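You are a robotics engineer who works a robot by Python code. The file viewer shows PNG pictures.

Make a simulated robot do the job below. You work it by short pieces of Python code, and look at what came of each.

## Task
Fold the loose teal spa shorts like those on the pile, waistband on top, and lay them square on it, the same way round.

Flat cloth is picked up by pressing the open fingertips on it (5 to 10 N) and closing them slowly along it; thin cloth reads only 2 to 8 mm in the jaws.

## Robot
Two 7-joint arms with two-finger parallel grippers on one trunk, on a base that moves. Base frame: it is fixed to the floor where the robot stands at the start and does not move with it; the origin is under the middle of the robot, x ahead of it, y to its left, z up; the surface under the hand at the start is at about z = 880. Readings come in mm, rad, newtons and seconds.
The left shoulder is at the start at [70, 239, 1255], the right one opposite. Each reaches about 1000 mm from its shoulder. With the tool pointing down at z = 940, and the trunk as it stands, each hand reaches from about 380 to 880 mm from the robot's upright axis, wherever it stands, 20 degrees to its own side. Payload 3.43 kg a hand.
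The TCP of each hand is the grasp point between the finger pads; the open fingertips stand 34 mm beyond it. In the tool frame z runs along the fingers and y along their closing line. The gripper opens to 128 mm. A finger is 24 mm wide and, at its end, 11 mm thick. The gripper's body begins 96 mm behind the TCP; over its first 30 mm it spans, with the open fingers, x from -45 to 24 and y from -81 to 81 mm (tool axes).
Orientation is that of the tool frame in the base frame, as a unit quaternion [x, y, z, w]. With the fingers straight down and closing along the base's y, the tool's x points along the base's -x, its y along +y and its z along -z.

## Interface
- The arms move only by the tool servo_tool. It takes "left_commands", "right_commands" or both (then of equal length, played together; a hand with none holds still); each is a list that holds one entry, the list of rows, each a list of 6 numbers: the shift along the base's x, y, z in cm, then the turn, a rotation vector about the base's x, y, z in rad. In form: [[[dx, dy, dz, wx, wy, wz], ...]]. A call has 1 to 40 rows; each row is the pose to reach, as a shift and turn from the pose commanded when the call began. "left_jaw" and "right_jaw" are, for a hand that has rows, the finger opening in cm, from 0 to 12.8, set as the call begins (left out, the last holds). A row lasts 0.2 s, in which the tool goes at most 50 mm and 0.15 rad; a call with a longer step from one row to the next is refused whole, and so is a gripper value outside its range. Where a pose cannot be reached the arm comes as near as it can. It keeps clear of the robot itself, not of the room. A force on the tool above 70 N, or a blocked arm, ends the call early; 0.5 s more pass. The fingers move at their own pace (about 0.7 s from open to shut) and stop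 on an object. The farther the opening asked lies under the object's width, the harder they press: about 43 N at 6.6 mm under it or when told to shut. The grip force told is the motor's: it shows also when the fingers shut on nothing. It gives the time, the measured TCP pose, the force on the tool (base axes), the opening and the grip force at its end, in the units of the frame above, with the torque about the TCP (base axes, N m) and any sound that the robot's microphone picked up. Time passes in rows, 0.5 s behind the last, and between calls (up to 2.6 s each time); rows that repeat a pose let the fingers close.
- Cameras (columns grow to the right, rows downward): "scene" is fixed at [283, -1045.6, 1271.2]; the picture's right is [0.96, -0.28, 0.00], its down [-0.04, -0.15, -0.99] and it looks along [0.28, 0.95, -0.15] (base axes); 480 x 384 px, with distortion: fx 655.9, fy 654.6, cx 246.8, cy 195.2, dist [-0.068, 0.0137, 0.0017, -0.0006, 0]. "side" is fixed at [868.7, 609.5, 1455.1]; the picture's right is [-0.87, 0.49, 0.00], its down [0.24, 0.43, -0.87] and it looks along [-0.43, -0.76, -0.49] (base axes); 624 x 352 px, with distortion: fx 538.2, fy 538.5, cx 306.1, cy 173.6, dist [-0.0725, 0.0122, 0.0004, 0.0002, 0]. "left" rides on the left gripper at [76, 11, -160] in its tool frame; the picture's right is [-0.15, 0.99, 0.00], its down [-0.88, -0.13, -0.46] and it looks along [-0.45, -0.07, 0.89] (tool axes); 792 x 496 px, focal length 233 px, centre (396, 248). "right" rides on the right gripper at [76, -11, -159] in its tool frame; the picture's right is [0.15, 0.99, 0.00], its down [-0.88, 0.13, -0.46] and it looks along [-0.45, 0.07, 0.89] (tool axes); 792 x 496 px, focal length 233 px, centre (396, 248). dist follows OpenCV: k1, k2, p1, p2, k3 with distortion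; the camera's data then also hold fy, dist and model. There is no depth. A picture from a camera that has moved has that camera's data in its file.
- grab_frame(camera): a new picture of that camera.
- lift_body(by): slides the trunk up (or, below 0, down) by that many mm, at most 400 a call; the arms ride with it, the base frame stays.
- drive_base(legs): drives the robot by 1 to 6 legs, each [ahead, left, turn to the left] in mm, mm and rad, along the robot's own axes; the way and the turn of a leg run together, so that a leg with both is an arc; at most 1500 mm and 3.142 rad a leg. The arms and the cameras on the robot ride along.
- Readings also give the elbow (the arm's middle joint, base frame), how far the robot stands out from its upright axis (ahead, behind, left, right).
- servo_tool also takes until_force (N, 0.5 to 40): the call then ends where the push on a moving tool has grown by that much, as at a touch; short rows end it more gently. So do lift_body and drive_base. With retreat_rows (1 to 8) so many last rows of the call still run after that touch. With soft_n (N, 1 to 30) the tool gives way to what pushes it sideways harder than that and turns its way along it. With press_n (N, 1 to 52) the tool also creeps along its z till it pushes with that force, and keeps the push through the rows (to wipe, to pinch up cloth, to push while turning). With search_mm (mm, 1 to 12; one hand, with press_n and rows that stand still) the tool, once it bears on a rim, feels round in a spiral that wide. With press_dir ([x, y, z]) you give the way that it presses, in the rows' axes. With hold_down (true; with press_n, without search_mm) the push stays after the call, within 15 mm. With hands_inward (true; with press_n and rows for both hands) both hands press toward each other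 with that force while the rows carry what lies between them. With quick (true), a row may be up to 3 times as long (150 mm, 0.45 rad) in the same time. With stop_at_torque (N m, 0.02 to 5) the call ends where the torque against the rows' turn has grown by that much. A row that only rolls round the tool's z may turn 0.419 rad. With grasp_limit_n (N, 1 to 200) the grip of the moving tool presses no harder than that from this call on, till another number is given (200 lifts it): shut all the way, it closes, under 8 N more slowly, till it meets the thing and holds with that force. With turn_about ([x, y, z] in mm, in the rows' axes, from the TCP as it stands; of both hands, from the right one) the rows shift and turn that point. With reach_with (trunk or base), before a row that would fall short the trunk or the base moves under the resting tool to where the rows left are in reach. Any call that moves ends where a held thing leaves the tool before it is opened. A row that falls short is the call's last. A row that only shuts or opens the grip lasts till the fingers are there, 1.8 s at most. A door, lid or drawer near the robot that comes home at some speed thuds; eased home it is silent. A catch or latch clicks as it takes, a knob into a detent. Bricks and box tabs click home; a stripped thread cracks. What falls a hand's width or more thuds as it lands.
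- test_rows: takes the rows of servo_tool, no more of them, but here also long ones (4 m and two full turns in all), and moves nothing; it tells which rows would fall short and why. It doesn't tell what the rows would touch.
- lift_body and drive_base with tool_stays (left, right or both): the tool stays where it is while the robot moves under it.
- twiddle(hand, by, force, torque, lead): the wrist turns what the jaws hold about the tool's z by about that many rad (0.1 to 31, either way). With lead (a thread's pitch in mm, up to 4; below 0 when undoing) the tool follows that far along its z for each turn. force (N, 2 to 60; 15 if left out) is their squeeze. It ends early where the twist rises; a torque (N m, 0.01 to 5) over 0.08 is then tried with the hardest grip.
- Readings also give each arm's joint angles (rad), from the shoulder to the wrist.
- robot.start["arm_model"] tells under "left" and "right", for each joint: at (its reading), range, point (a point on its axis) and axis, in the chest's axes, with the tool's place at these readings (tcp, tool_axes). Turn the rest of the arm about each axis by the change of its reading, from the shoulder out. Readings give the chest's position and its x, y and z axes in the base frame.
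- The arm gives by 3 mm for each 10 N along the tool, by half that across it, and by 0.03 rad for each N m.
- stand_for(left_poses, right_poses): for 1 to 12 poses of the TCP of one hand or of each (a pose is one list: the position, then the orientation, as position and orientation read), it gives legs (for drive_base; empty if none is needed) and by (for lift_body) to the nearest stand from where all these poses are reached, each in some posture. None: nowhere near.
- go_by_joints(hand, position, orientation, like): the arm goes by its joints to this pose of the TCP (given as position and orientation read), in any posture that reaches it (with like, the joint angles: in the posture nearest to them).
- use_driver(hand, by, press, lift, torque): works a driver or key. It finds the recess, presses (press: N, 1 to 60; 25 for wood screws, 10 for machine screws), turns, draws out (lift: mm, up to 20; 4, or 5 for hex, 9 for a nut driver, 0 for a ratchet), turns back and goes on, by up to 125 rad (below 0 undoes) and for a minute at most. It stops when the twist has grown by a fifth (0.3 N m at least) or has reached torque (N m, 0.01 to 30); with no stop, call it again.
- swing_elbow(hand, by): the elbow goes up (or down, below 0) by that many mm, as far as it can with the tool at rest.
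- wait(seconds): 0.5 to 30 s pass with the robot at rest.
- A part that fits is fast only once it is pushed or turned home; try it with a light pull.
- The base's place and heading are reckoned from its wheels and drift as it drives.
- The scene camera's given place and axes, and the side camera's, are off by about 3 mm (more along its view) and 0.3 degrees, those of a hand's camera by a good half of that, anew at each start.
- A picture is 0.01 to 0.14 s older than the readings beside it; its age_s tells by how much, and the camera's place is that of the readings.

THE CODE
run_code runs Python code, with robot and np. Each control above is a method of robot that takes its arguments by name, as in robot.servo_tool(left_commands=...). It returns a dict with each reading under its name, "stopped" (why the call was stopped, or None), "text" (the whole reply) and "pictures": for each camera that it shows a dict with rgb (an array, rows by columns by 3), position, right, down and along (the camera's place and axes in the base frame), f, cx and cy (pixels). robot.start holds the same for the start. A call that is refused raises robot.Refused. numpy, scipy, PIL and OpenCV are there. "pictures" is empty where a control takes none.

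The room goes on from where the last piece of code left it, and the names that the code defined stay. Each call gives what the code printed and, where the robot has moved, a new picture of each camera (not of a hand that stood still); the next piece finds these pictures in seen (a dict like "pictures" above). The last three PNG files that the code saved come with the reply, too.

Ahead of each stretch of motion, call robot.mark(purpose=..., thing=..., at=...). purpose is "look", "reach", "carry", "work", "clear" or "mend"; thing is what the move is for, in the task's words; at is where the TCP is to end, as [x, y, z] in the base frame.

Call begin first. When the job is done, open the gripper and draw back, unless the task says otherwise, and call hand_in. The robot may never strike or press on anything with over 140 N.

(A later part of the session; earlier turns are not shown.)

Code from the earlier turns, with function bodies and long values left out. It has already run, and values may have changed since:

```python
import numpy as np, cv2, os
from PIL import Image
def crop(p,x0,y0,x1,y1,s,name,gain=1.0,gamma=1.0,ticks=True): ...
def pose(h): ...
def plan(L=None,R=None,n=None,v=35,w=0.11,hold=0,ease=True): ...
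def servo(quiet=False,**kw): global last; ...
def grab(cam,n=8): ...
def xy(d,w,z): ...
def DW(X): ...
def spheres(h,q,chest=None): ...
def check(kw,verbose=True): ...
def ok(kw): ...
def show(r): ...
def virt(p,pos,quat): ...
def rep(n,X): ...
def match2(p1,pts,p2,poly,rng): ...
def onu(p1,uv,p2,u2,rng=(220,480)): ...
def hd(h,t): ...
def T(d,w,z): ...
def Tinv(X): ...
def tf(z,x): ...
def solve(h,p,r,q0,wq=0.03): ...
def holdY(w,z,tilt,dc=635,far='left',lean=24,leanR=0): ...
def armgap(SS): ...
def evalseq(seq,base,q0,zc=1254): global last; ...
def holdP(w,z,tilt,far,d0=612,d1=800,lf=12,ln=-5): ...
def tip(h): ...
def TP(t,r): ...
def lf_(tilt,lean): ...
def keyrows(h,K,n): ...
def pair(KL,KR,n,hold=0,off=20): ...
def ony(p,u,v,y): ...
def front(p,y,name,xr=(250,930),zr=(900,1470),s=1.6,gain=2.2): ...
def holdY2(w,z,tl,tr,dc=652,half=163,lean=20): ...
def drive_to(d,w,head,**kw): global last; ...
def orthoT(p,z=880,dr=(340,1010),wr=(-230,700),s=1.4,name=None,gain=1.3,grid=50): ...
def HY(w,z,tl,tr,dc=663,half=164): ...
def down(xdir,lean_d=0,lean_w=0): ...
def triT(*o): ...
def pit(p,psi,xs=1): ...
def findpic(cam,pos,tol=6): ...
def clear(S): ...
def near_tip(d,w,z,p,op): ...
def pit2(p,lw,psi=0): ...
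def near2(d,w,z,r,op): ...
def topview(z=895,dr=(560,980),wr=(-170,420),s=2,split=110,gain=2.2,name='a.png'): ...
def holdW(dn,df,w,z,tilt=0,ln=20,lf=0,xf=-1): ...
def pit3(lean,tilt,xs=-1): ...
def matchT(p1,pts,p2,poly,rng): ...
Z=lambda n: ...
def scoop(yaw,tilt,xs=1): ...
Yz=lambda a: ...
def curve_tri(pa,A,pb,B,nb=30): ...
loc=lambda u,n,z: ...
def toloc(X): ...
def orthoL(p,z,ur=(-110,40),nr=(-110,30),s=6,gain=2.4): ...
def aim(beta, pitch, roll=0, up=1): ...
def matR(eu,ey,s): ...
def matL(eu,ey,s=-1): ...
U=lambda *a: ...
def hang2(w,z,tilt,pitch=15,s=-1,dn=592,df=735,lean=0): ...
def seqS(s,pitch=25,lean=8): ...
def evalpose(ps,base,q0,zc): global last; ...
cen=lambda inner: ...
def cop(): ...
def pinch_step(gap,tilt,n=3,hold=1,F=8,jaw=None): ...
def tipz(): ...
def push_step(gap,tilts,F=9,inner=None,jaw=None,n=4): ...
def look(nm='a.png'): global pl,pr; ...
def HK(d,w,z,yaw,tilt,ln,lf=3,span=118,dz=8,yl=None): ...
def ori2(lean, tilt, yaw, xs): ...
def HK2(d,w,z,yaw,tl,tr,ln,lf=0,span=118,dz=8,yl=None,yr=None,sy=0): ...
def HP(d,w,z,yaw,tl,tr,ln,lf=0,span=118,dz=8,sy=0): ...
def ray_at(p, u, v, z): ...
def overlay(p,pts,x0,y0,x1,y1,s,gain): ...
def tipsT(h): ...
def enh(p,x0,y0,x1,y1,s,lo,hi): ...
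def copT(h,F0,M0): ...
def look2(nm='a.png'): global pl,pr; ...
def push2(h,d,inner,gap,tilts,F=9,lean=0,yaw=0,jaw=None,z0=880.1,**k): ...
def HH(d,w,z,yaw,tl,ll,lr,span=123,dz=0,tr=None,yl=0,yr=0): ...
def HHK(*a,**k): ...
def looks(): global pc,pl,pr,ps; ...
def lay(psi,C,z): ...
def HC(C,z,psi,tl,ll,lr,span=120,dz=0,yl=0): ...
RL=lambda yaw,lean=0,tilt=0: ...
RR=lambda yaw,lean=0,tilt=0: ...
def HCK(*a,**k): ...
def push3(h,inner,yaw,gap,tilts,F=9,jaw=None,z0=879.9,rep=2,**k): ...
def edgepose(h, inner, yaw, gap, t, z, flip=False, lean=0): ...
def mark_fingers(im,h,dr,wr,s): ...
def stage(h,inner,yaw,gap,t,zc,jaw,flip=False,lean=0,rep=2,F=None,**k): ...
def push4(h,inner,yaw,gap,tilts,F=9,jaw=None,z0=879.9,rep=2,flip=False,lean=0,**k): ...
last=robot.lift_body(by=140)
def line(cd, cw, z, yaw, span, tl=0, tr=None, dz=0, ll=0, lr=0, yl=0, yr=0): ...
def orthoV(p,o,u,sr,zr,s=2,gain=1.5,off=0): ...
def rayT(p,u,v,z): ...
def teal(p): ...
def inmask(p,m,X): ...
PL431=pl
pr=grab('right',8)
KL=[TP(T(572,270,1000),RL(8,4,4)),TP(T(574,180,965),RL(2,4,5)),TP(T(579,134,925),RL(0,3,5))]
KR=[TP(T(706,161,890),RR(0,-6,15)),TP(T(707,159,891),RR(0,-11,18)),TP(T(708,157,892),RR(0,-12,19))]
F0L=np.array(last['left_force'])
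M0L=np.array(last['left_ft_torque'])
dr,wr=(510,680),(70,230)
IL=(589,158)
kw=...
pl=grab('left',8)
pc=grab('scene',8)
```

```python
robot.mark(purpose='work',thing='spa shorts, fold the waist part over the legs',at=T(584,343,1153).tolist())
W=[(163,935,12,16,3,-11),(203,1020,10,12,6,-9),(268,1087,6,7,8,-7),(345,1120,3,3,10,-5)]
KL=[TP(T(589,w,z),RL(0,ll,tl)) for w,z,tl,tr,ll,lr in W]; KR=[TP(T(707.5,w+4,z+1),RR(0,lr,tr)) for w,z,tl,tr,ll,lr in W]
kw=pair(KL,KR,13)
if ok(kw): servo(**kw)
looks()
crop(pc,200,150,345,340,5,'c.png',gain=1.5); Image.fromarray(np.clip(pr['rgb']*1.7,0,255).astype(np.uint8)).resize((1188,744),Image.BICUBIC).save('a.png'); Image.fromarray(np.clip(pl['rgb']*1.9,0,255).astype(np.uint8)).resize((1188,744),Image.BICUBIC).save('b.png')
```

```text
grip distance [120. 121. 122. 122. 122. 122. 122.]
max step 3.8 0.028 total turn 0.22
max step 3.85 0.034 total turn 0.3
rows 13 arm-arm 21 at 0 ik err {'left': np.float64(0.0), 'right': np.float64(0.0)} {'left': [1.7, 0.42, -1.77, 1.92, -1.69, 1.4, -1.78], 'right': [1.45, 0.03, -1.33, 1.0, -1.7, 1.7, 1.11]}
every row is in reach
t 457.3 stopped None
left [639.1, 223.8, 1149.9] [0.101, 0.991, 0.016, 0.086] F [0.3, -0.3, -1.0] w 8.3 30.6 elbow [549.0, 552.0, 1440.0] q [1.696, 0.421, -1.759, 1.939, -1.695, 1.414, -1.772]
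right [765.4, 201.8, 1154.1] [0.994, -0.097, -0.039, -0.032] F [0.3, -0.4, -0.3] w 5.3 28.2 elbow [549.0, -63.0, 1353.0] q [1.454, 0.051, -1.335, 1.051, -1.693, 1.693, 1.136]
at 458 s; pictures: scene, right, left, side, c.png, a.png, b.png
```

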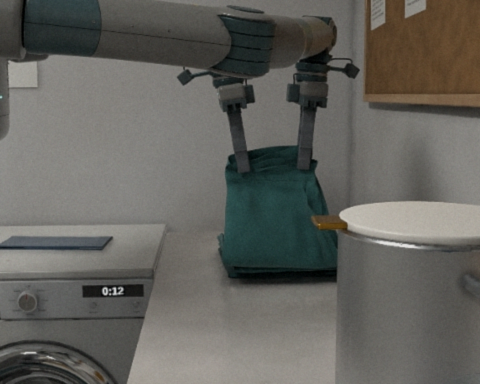

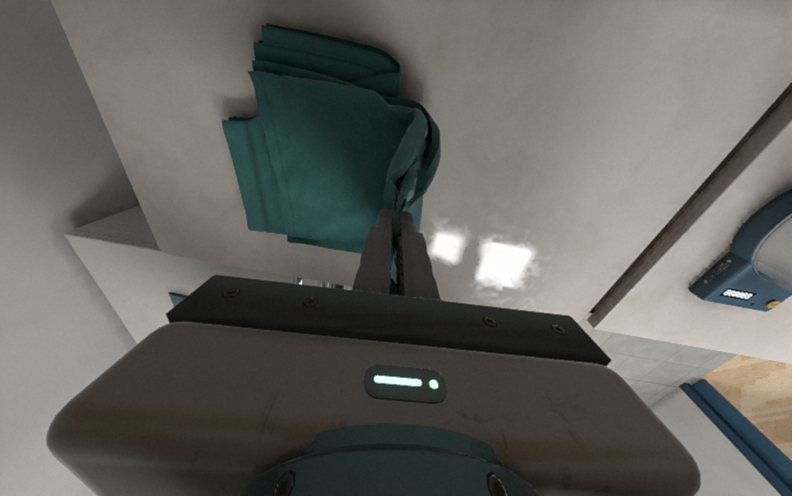

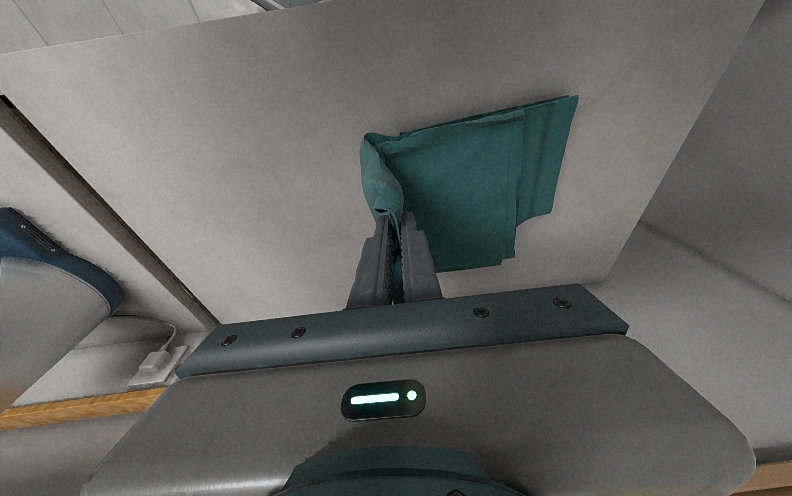

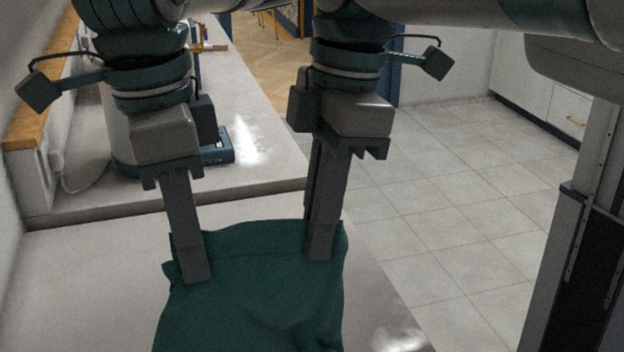

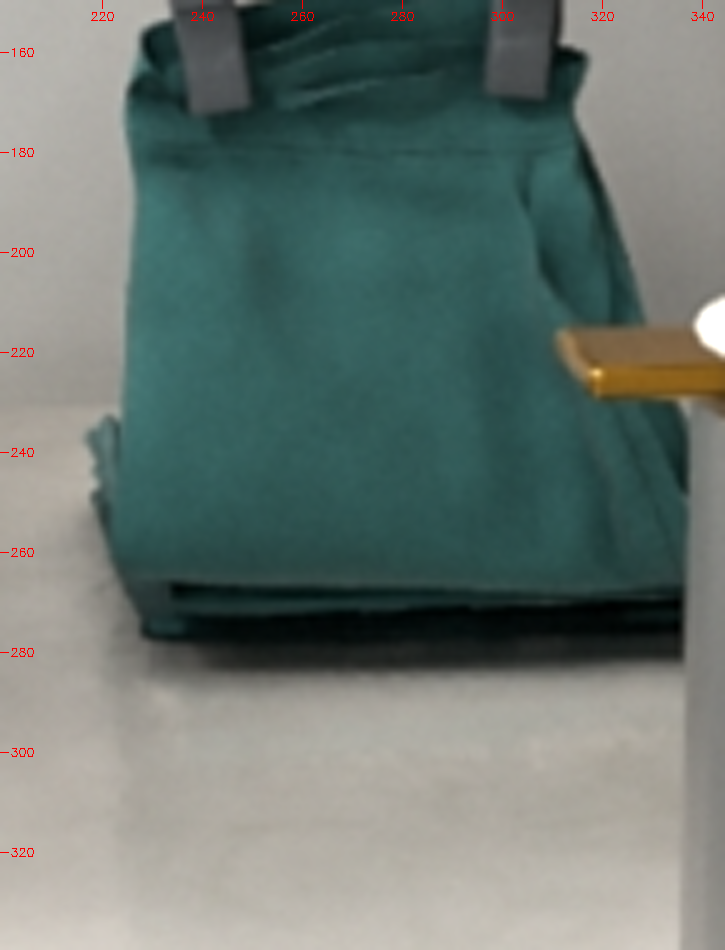

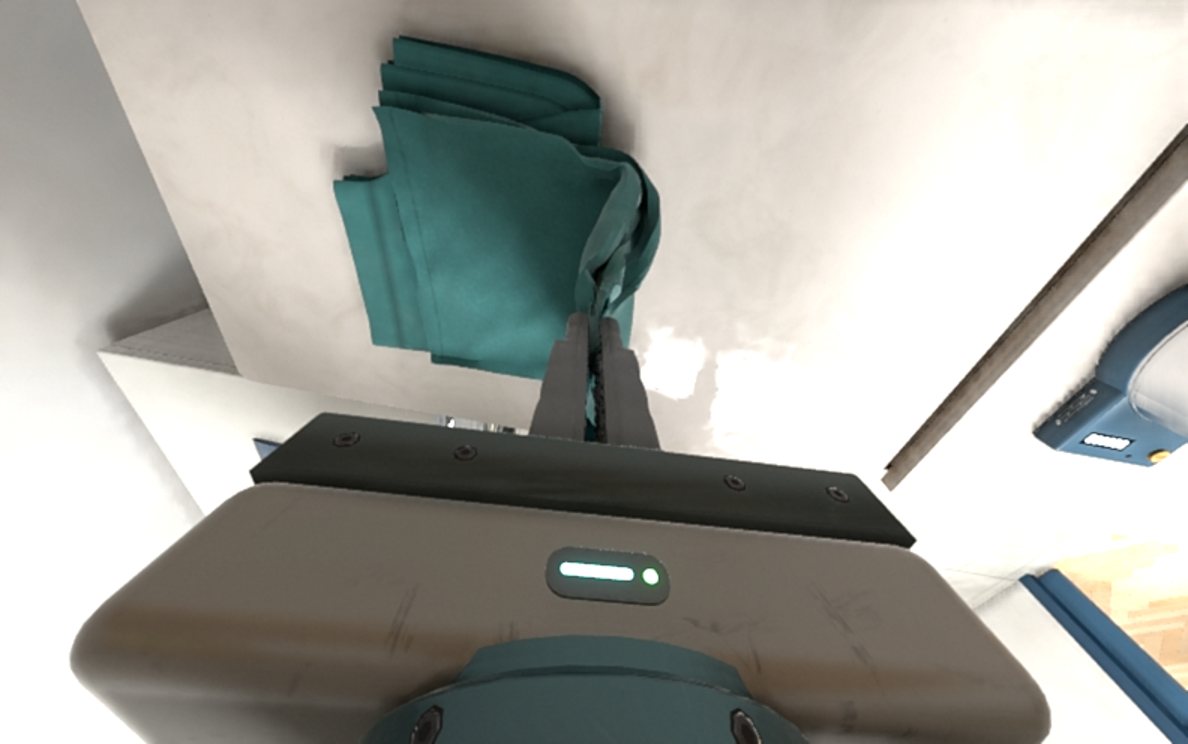

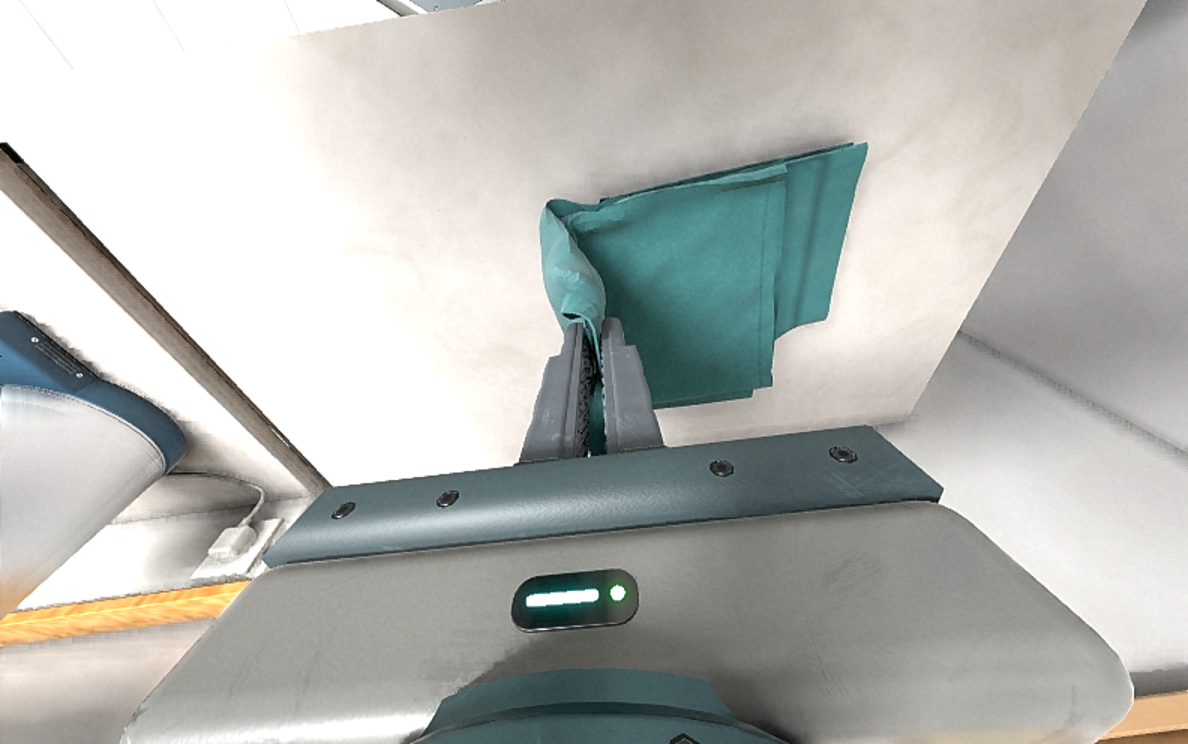

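```python
print(last['stands out'])
Qn={'left':last['left_joint angles'],'right':last['right_joint angles']}
for B2 in [(57,222,17.5),(57,235,17.5),(57,235,20)]:
  for zc in (1280,):
    print(B2,zc)
    seq=[('apex',{'left':(tip('left'),pose('left')[1]),'right':(tip('right'),pose('right')[1])},1395),
     ('mid',{'left':(T(589,520,1030),RL(1,11,-5)),'right':(T(707,525,1030),RR(1,-4,-5))}),
     ('end',{'left':(T(588,597,945),RL(2,12,-10)),'right':(T(706,602,945),RR(2,-3,-10))}),
     ('str',{'left':(T(587,642,945),RL(2,12,2)),'right':(T(705,647,945),RR(2,-3,2))})]
    evalseq(seq,B2,Qn,zc)
P=robot.start['pictures']['left']
a=orthoT(P,z=250,dr=(-400,500),wr=(-500,900),s=0.8,gain=1.3,grid=100); b=orthoT(PL431,z=600,dr=(-400,500),wr=(-500,900),s=0.8,gain=1.5,grid=100)
Image.fromarray(np.vstack([a,b])).save('a.png')
```

```text
[820.0, 300.0, 460.0, 310.0]
(57, 222, 17.5) 1280
apex: l q[1.7, -0.0, -1.7, 1.7, -1.7, 1.4, -1.9] e0/0.00 pile302 | r q[1.4, 0.7, -1.3, 1.6, -1.6, 1.7, 1.5] e0/0.00 board131 | arms 64 hands 52
mid: l q[1.7, 0.4, -1.7, 1.8, -1.6, 1.3, -2.2] e0/0.00 pile210 | r q[1.5, 0.1, -1.4, 1.0, -1.7, 1.8, 1.3] e0/0.00 board135 | arms 59 hands 52
end: l q[1.5, 0.5, -1.7, 1.7, -1.6, 1.2, -2.4] e0/0.00 pile122 | r q[1.5, -0.3, -1.5, 0.2, -1.8, 1.7, 1.0] e6/0.02 pile125 | arms 30 hands 46
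str: l q[1.6, 0.5, -1.8, 1.7, -1.8, 1.3, -2.4] e0/0.00 pile128 | r q[1.5, -0.3, -1.4, 0.2, -1.7, 1.5, 0.9] e1/0.00 pile129 | arms 31 hands 52
(57, 235, 17.5) 1280
apex: l q[1.7, -0.0, -1.7, 1.7, -1.7, 1.4, -1.9] e0/0.00 pile302 | r q[1.4, 0.7, -1.3, 1.7, -1.6, 1.7, 1.5] e0/0.00 board131 | arms 64 hands 52
mid: l q[1.7, 0.4, -1.6, 1.8, -1.6, 1.3, -2.2] e0/0.00 pile210 | r q[1.5, 0.2, -1.4, 1.1, -1.7, 1.8, 1.4] e0/0.00 board135 | arms 60 hands 52
end: l q[1.5, 0.5, -1.7, 1.7, -1.7, 1.2, -2.4] e0/0.00 pile122 | r q[1.5, -0.3, -1.5, 0.3, -1.8, 1.7, 1.0] e0/0.00 pile125 | arms 35 hands 52
str: l q[1.6, 0.5, -1.8, 1.7, -1.8, 1.3, -2.4] e0/0.00 pile128 | r q[1.4, -0.2, -1.4, 0.5, -1.7, 1.5, 1.1] e0/0.00 pile129 | arms 45 hands 52
(57, 235, 20) 1280
apex: l q[1.7, -0.1, -1.7, 1.7, -1.7, 1.4, -1.9] e0/0.00 pile302 | r q[1.4, 0.7, -1.3, 1.7, -1.6, 1.7, 1.5] e0/0.00 board131 | arms 65 hands 52
mid: l q[1.6, 0.3, -1.6, 1.7, -1.6, 1.3, -2.2] e0/0.00 pile210 | r q[1.5, 0.2, -1.4, 1.1, -1.7, 1.8, 1.4] e0/0.00 board135 | arms 62 hands 52
end: l q[1.5, 0.5, -1.7, 1.7, -1.6, 1.2, -2.4] e0/0.00 pile122 | r q[1.4, -0.1, -1.5, 0.5, -1.8, 1.7, 1.1] e0/0.00 pile125 | arms 48 hands 52
str: l q[1.6, 0.4, -1.7, 1.7, -1.8, 1.3, -2.4] e0/0.00 pile128 | r q[1.4, -0.1, -1.4, 0.6, -1.7, 1.6, 1.2] e0/0.00 pile129 | arms 52 hands 52
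at 458 s; pictures: a.png
```

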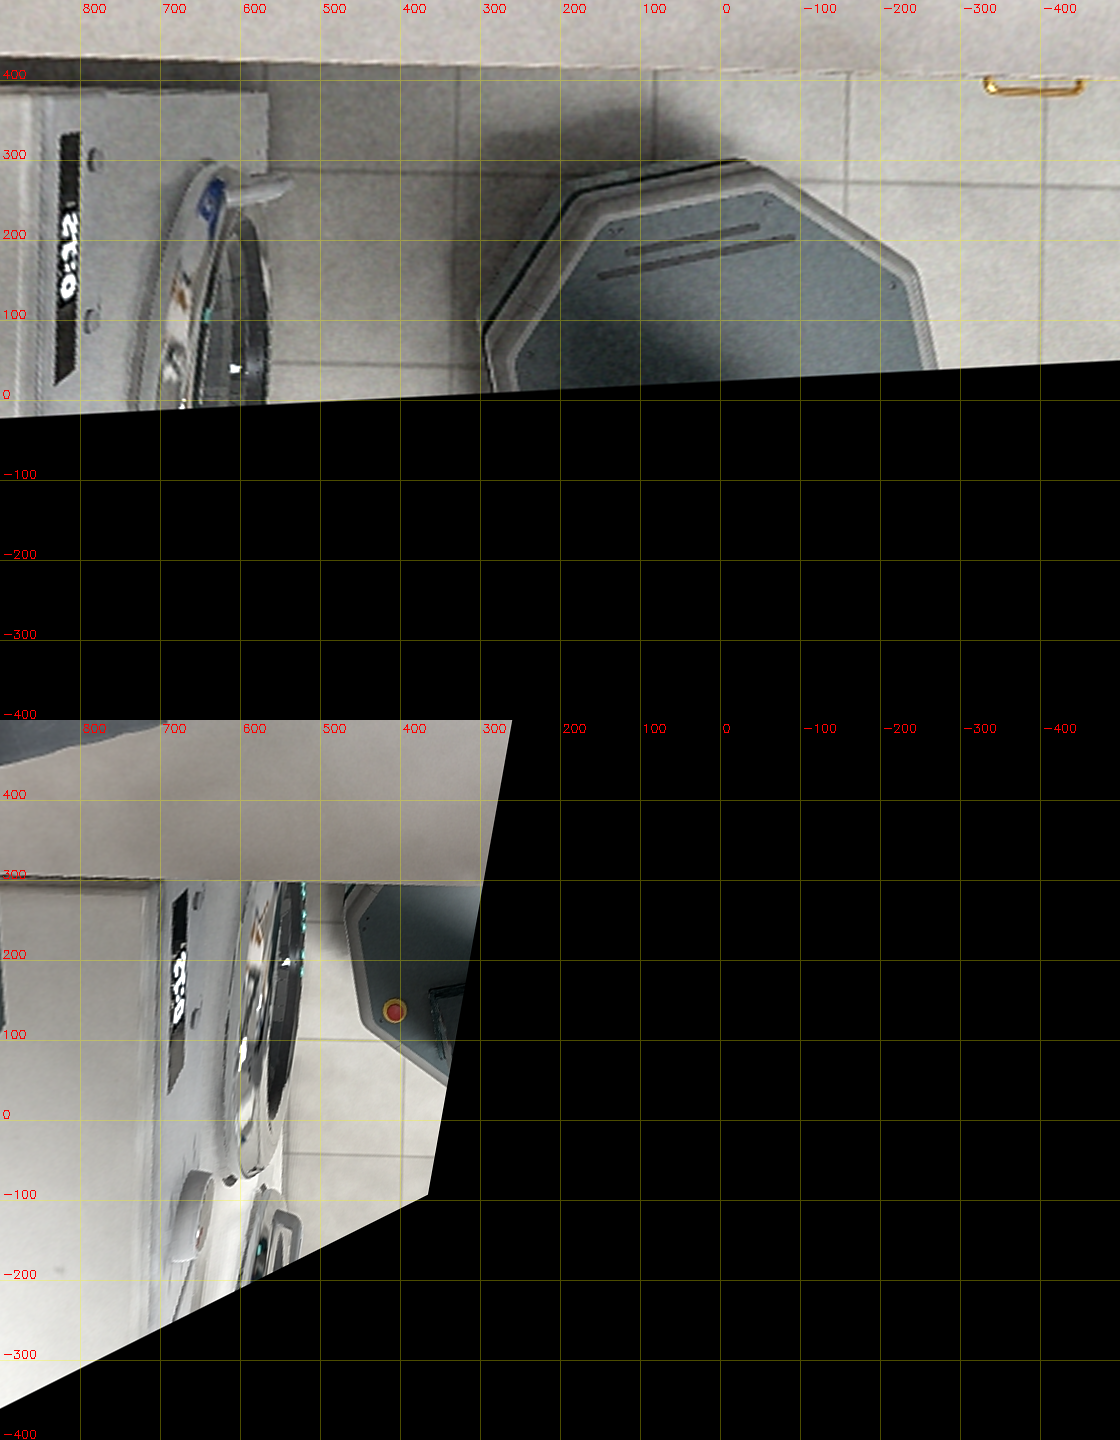

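```python
PLa,PRa=pl,pr
drive_to(56,220,21,tool_stays='both')
looks()
print(Tinv(tip('left')),Tinv(tip('right')))
a=orthoT(pl,z=923,dr=(510,880),wr=(300,680),s=1.8,gain=2.0,grid=20); b=orthoT(pr,z=923,dr=(510,880),wr=(300,680),s=1.8,gain=1.9,grid=20)
c=orthoT(PLa,z=923,dr=(510,880),wr=(300,680),s=1.8,gain=2.0,grid=20); d=orthoT(PRa,z=923,dr=(510,880),wr=(300,680),s=1.8,gain=1.9,grid=20)
Image.fromarray(np.vstack([np.hstack([c,d]),np.hstack([a,b])])).save('a.png')
```

```text
leg [38. 11.] 0.408
t 461.3 stopped None
left [638.6, 229.7, 1149.4] [0.095, 0.991, 0.017, 0.089] F [0.4, 0.3, -0.8] w 8.3 29.8 elbow [493.0, 545.0, 1434.0] q [1.674, -0.08, -1.71, 1.684, -1.672, 1.396, -1.927]
right [765.4, 208.7, 1154.5] [0.994, -0.092, -0.043, -0.031] F [0.4, 0.8, -0.4] w 5.3 27.9 elbow [657.0, -119.0, 1332.0] q [1.353, 0.738, -1.246, 1.7, -1.618, 1.717, 1.496]
[96.4, 200.2, 0.374] [ 55. 215.   0.] [104.5, 204.7, 1394.9]
[ 587.09285538  352.13590263 1115.95866212] [ 706.54311874  356.41971017 1120.69121194]
at 461 s; pictures: scene, right, left, side, a.png
```

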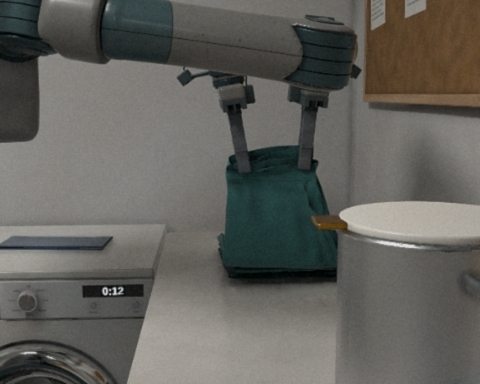

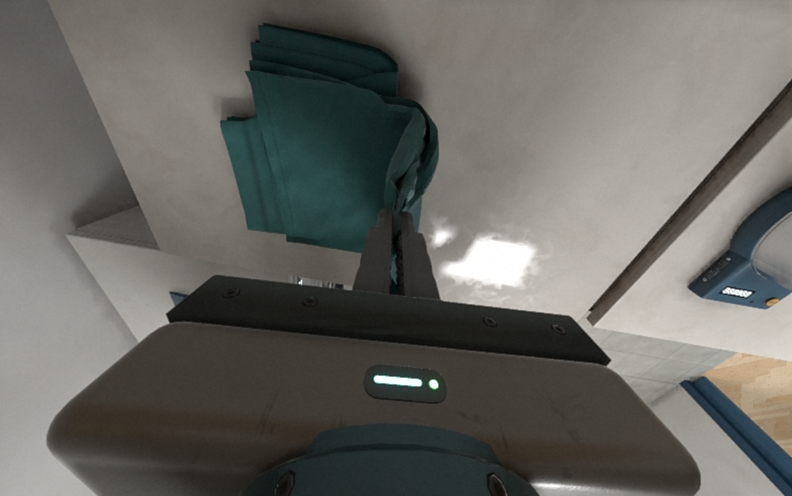

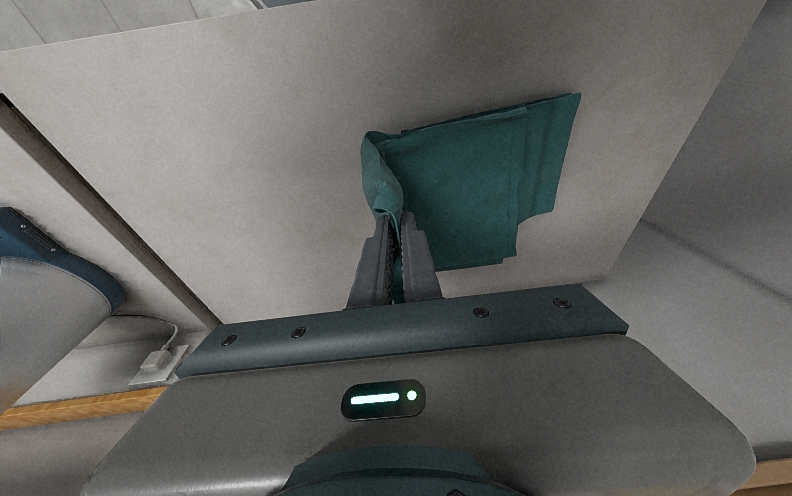

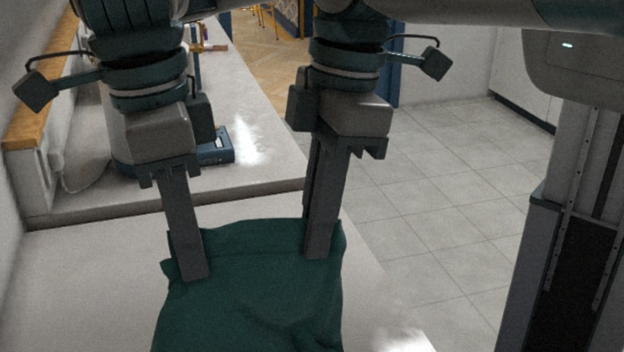

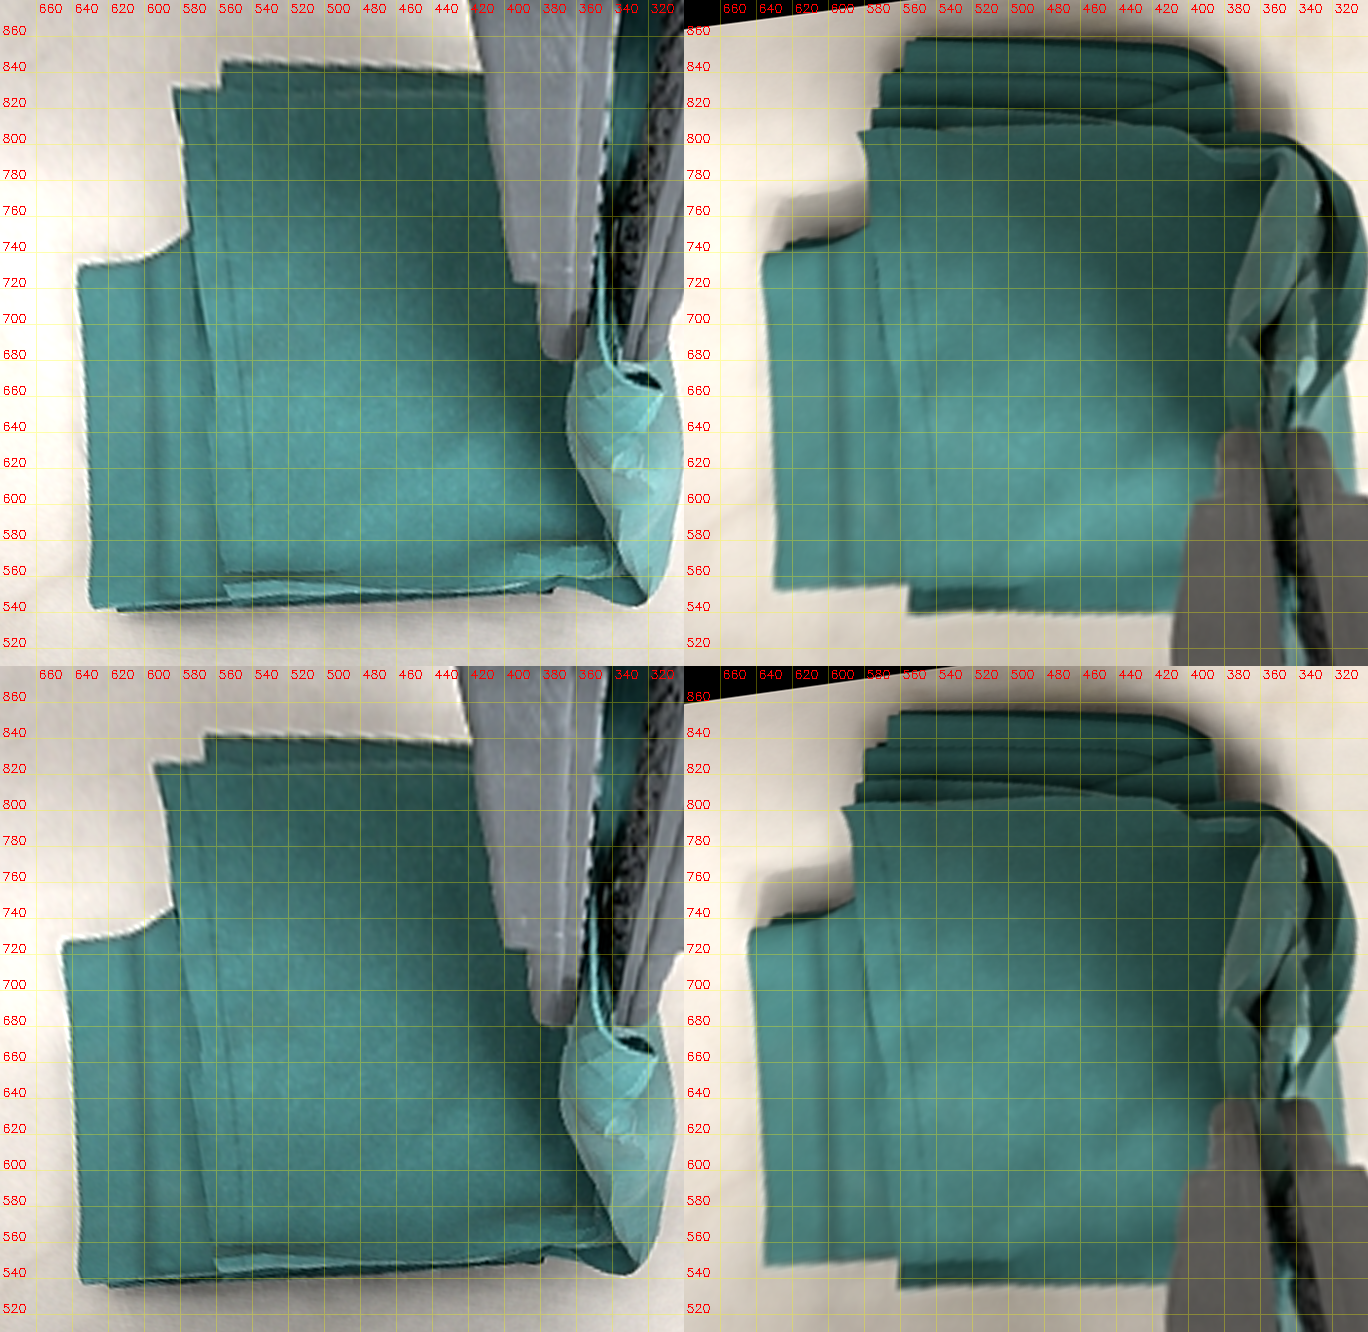

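```python
def WP(w,z,t,ll=12,lr=-2,dd=0,yaw=2.5): 
    f=(w-352)/250; dl=587-6*f+dd
    return TP(T(dl,w,z),RL(yaw*f,ll,t)),TP(T(dl+119,w+4.5+f,z+1),RR(yaw*f,lr,t))
KK=[WP(430,1126,0,11,-4),WP(508,1085,-4,11.5,-3),WP(562,1018,-8),WP(588,962,-10)]
kw=pair([k[0] for k in KK],[k[1] for k in KK],13); print(ok(kw))
K2=KK+[WP(600,946,-10),WP(645,946,2)]
print(ok(pair([k[0] for k in K2],[k[1] for k in K2],20)))
```

```text
grip distance [123. 123. 123. 123. 123. 123. 123.]
max step 3.52 0.026 total turn 0.23
max step 3.53 0.027 total turn 0.24
rows 13 arm-arm 41 at 12 ik err {'left': np.float64(0.0), 'right': np.float64(0.0)} {'left': [1.38, 0.42, -1.76, 1.58, -1.74, 1.04, -2.46], 'right': [1.32, -0.15, -1.47, 0.39, -1.84, 1.56, 1.09]}
every row is in reach
True
grip distance [123. 123. 123. 123. 123. 123. 123. 123. 123. 123.]
max step 3.31 0.059 total turn 0.05
max step 3.32 0.059 total turn 0.07
rows 20 arm-arm 26 at 14 ik err {'left': np.float64(0.0), 'right': np.float64(9.7)} {'left': [1.42, 0.4, -1.84, 1.55, -1.89, 1.1, -2.4], 'right': [1.31, -0.23, -1.41, 0.21, -1.79, 1.36, 0.96]}
right hand would fall short: row 15, 16 (row 15: the arm is stretched; short by 7.0 mm and 0.0 rad; the last pose is in reach with the trunk moved by -300.0 mm; with reach_with the robot looks for a place from which the rows are in reach)
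False
at 461 s; pictures: scene, side
```

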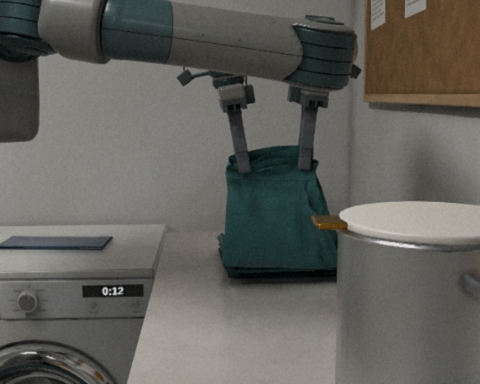

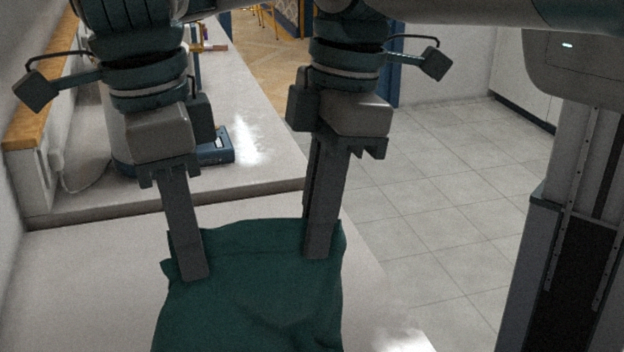

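```python
robot.mark(purpose='work',thing='spa shorts, fold the waist part over the legs',at=T(574,594,995).tolist())
last=robot.lift_body(by=-130,tool_stays='both'); show(last)
print(ok(pair([k[0] for k in K2],[k[1] for k in K2],20)))
kw=pair([k[0] for k in KK],[k[1] for k in KK],13)
if ok(kw): servo(**kw)
looks()
a=orthoT(pl,z=935,dr=(500,880),wr=(300,700),s=1.8,gain=2.0,grid=20); b=orthoT(pr,z=935,dr=(500,880),wr=(300,700),s=1.8,gain=1.9,grid=20)
Image.fromarray(np.hstack([a,b])).save('a.png'); crop(pc,200,190,345,300,8,'c.png',gain=1.6)
```

```text
t 464.1 stopped None
left [638.4, 228.8, 1149.6] [0.095, 0.991, 0.017, 0.089] F [0.4, -0.1, -1.0] w 8.3 29.8 elbow [478.0, 544.0, 1381.0] q [1.848, -0.068, -1.55, 1.635, -1.48, 1.525, -1.997]
right [765.0, 207.7, 1155.0] [0.994, -0.092, -0.043, -0.031] F [0.1, 0.1, -0.7] w 5.3 28.2 elbow [666.0, -103.0, 1269.0] q [1.548, 0.703, -1.18, 1.644, -1.464, 1.897, 1.531]
grip distance [123. 123. 123. 123. 123. 123. 123. 123. 123. 123.]
max step 3.31 0.059 total turn 0.05
max step 3.32 0.059 total turn 0.07
rows 20 arm-arm 46 at 15 ik err {'left': np.float64(0.0), 'right': np.float64(0.0)} {'left': [1.55, 0.45, -1.69, 1.66, -1.76, 1.3, -2.42], 'right': [1.45, -0.07, -1.39, 0.61, -1.75, 1.56, 1.19]}
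every row is in reach
True
grip distance [123. 123. 123. 123. 123. 123. 123.]
max step 3.52 0.026 total turn 0.23
max step 3.53 0.027 total turn 0.24
rows 13 arm-arm 49 at 10 ik err {'left': np.float64(0.0), 'right': np.float64(0.0)} {'left': [1.52, 0.46, -1.6, 1.67, -1.62, 1.24, -2.44], 'right': [1.49, -0.05, -1.45, 0.64, -1.75, 1.75, 1.22]}
every row is in reach
t 468.0 stopped None
left [679.6, 470.1, 995.2] [0.068, 0.988, -0.095, 0.099] F [0.1, 0.2, -0.8] w 8.2 29.0 elbow [386.0, 747.0, 1242.0] q [1.511, 0.461, -1.593, 1.691, -1.642, 1.253, -2.421]
right [805.6, 451.6, 995.6] [0.993, -0.081, -0.023, 0.086] F [0.0, 0.9, 0.3] w 5.3 28.6 elbow [632.0, 203.0, 1255.0] q [1.55, -0.024, -1.658, 0.7, -1.545, 1.67, 1.262]
at 468 s; pictures: scene, right, left, side, a.png, c.png
```

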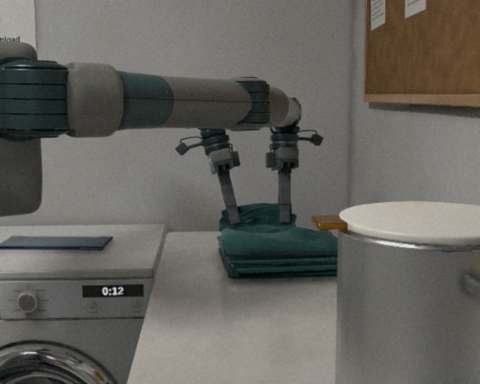

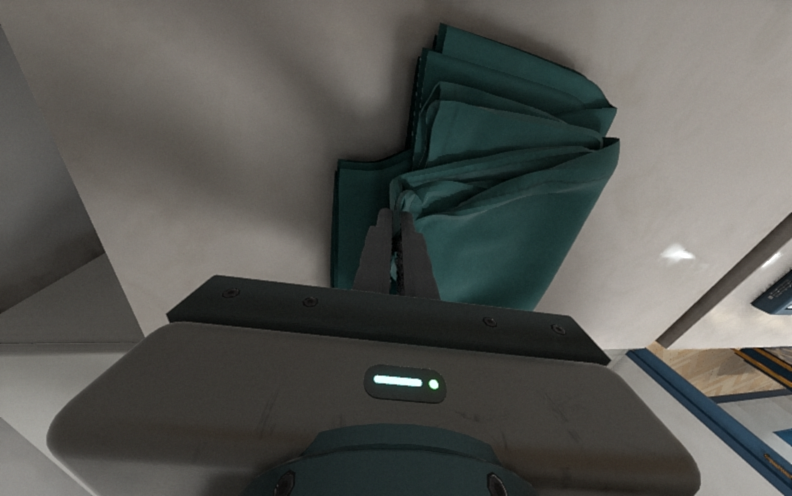

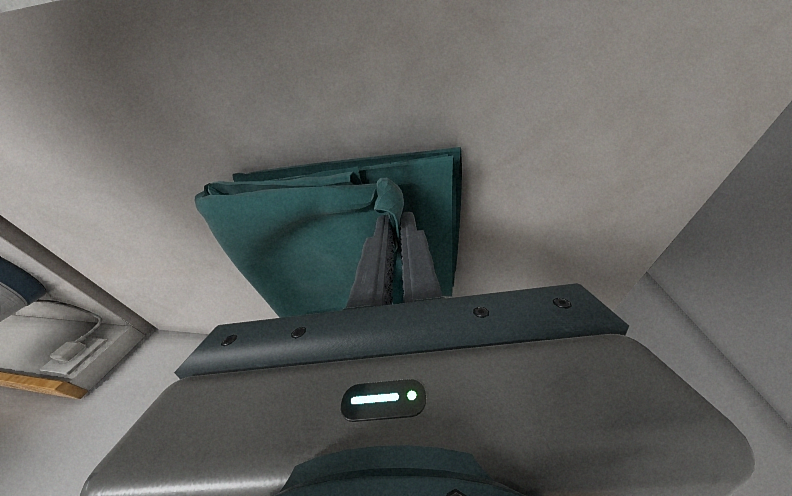

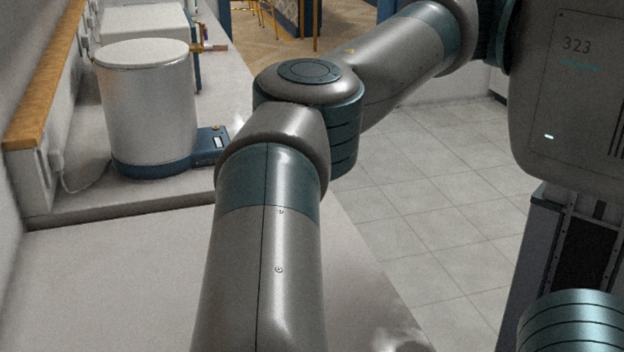

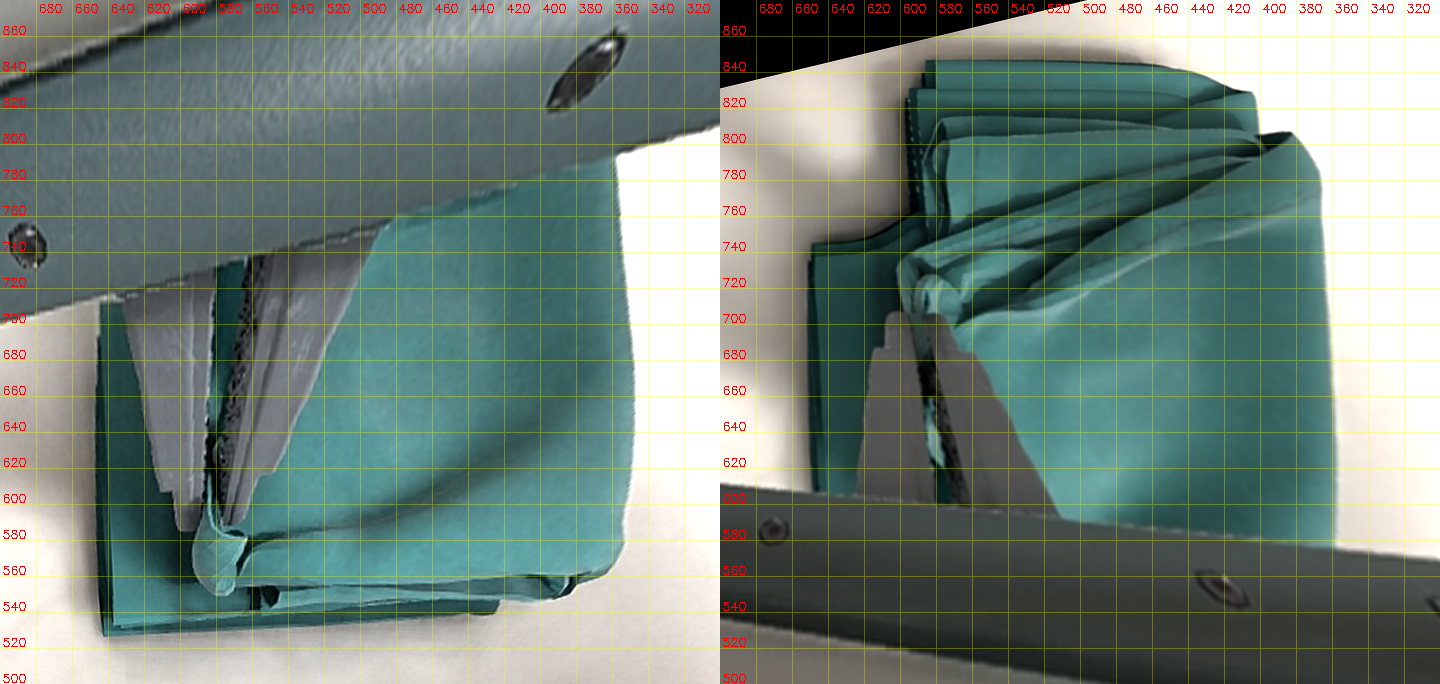

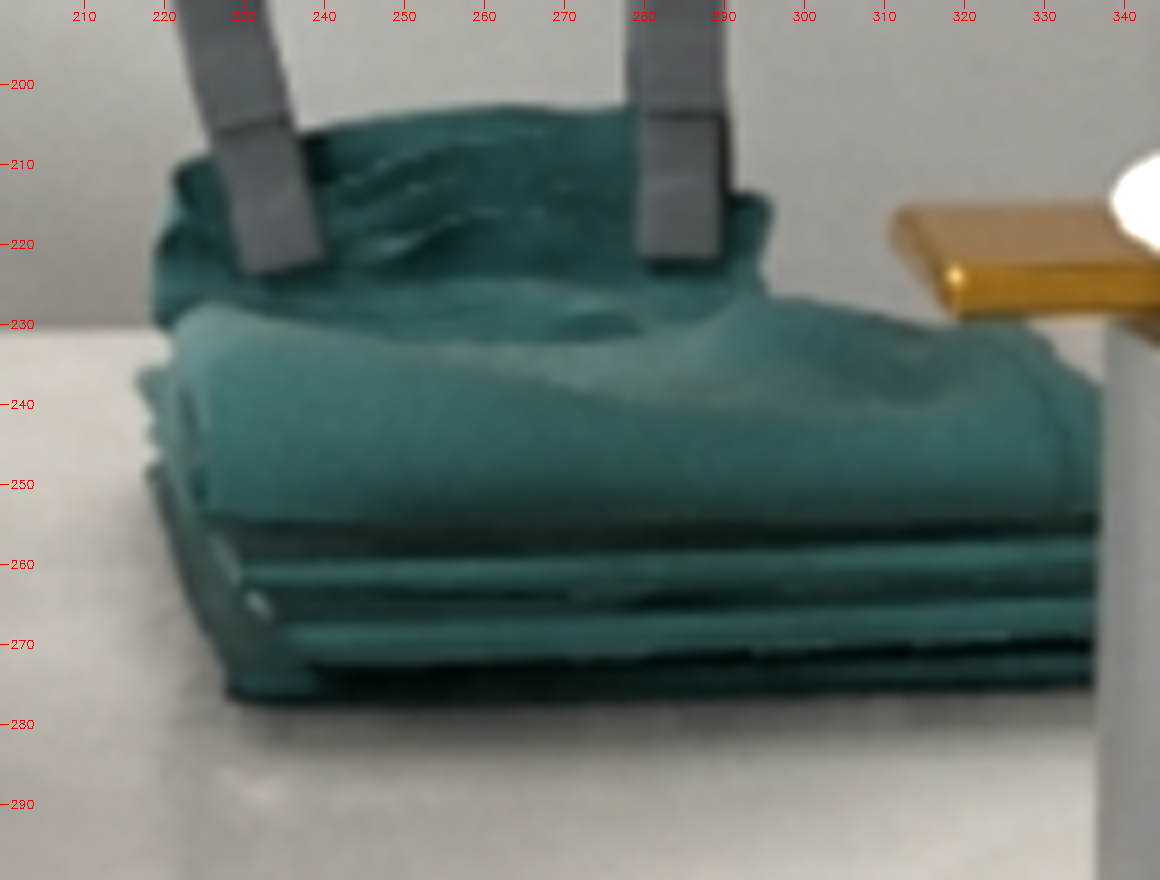

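```python
PL468,PR468=pl,pr
crop(pr,370,60,640,260,5,'a.png',gain=2.1); crop(pl,180,130,470,320,5,'b.png',gain=2.3)
print(Tinv(pl['position']),Tinv(pr['position']))
```

```text
[ 465.53136602  626.15735023 1131.8       ] [ 781.37921531  642.36062447 1147.8       ]
at 468 s; pictures: a.png, b.png
```

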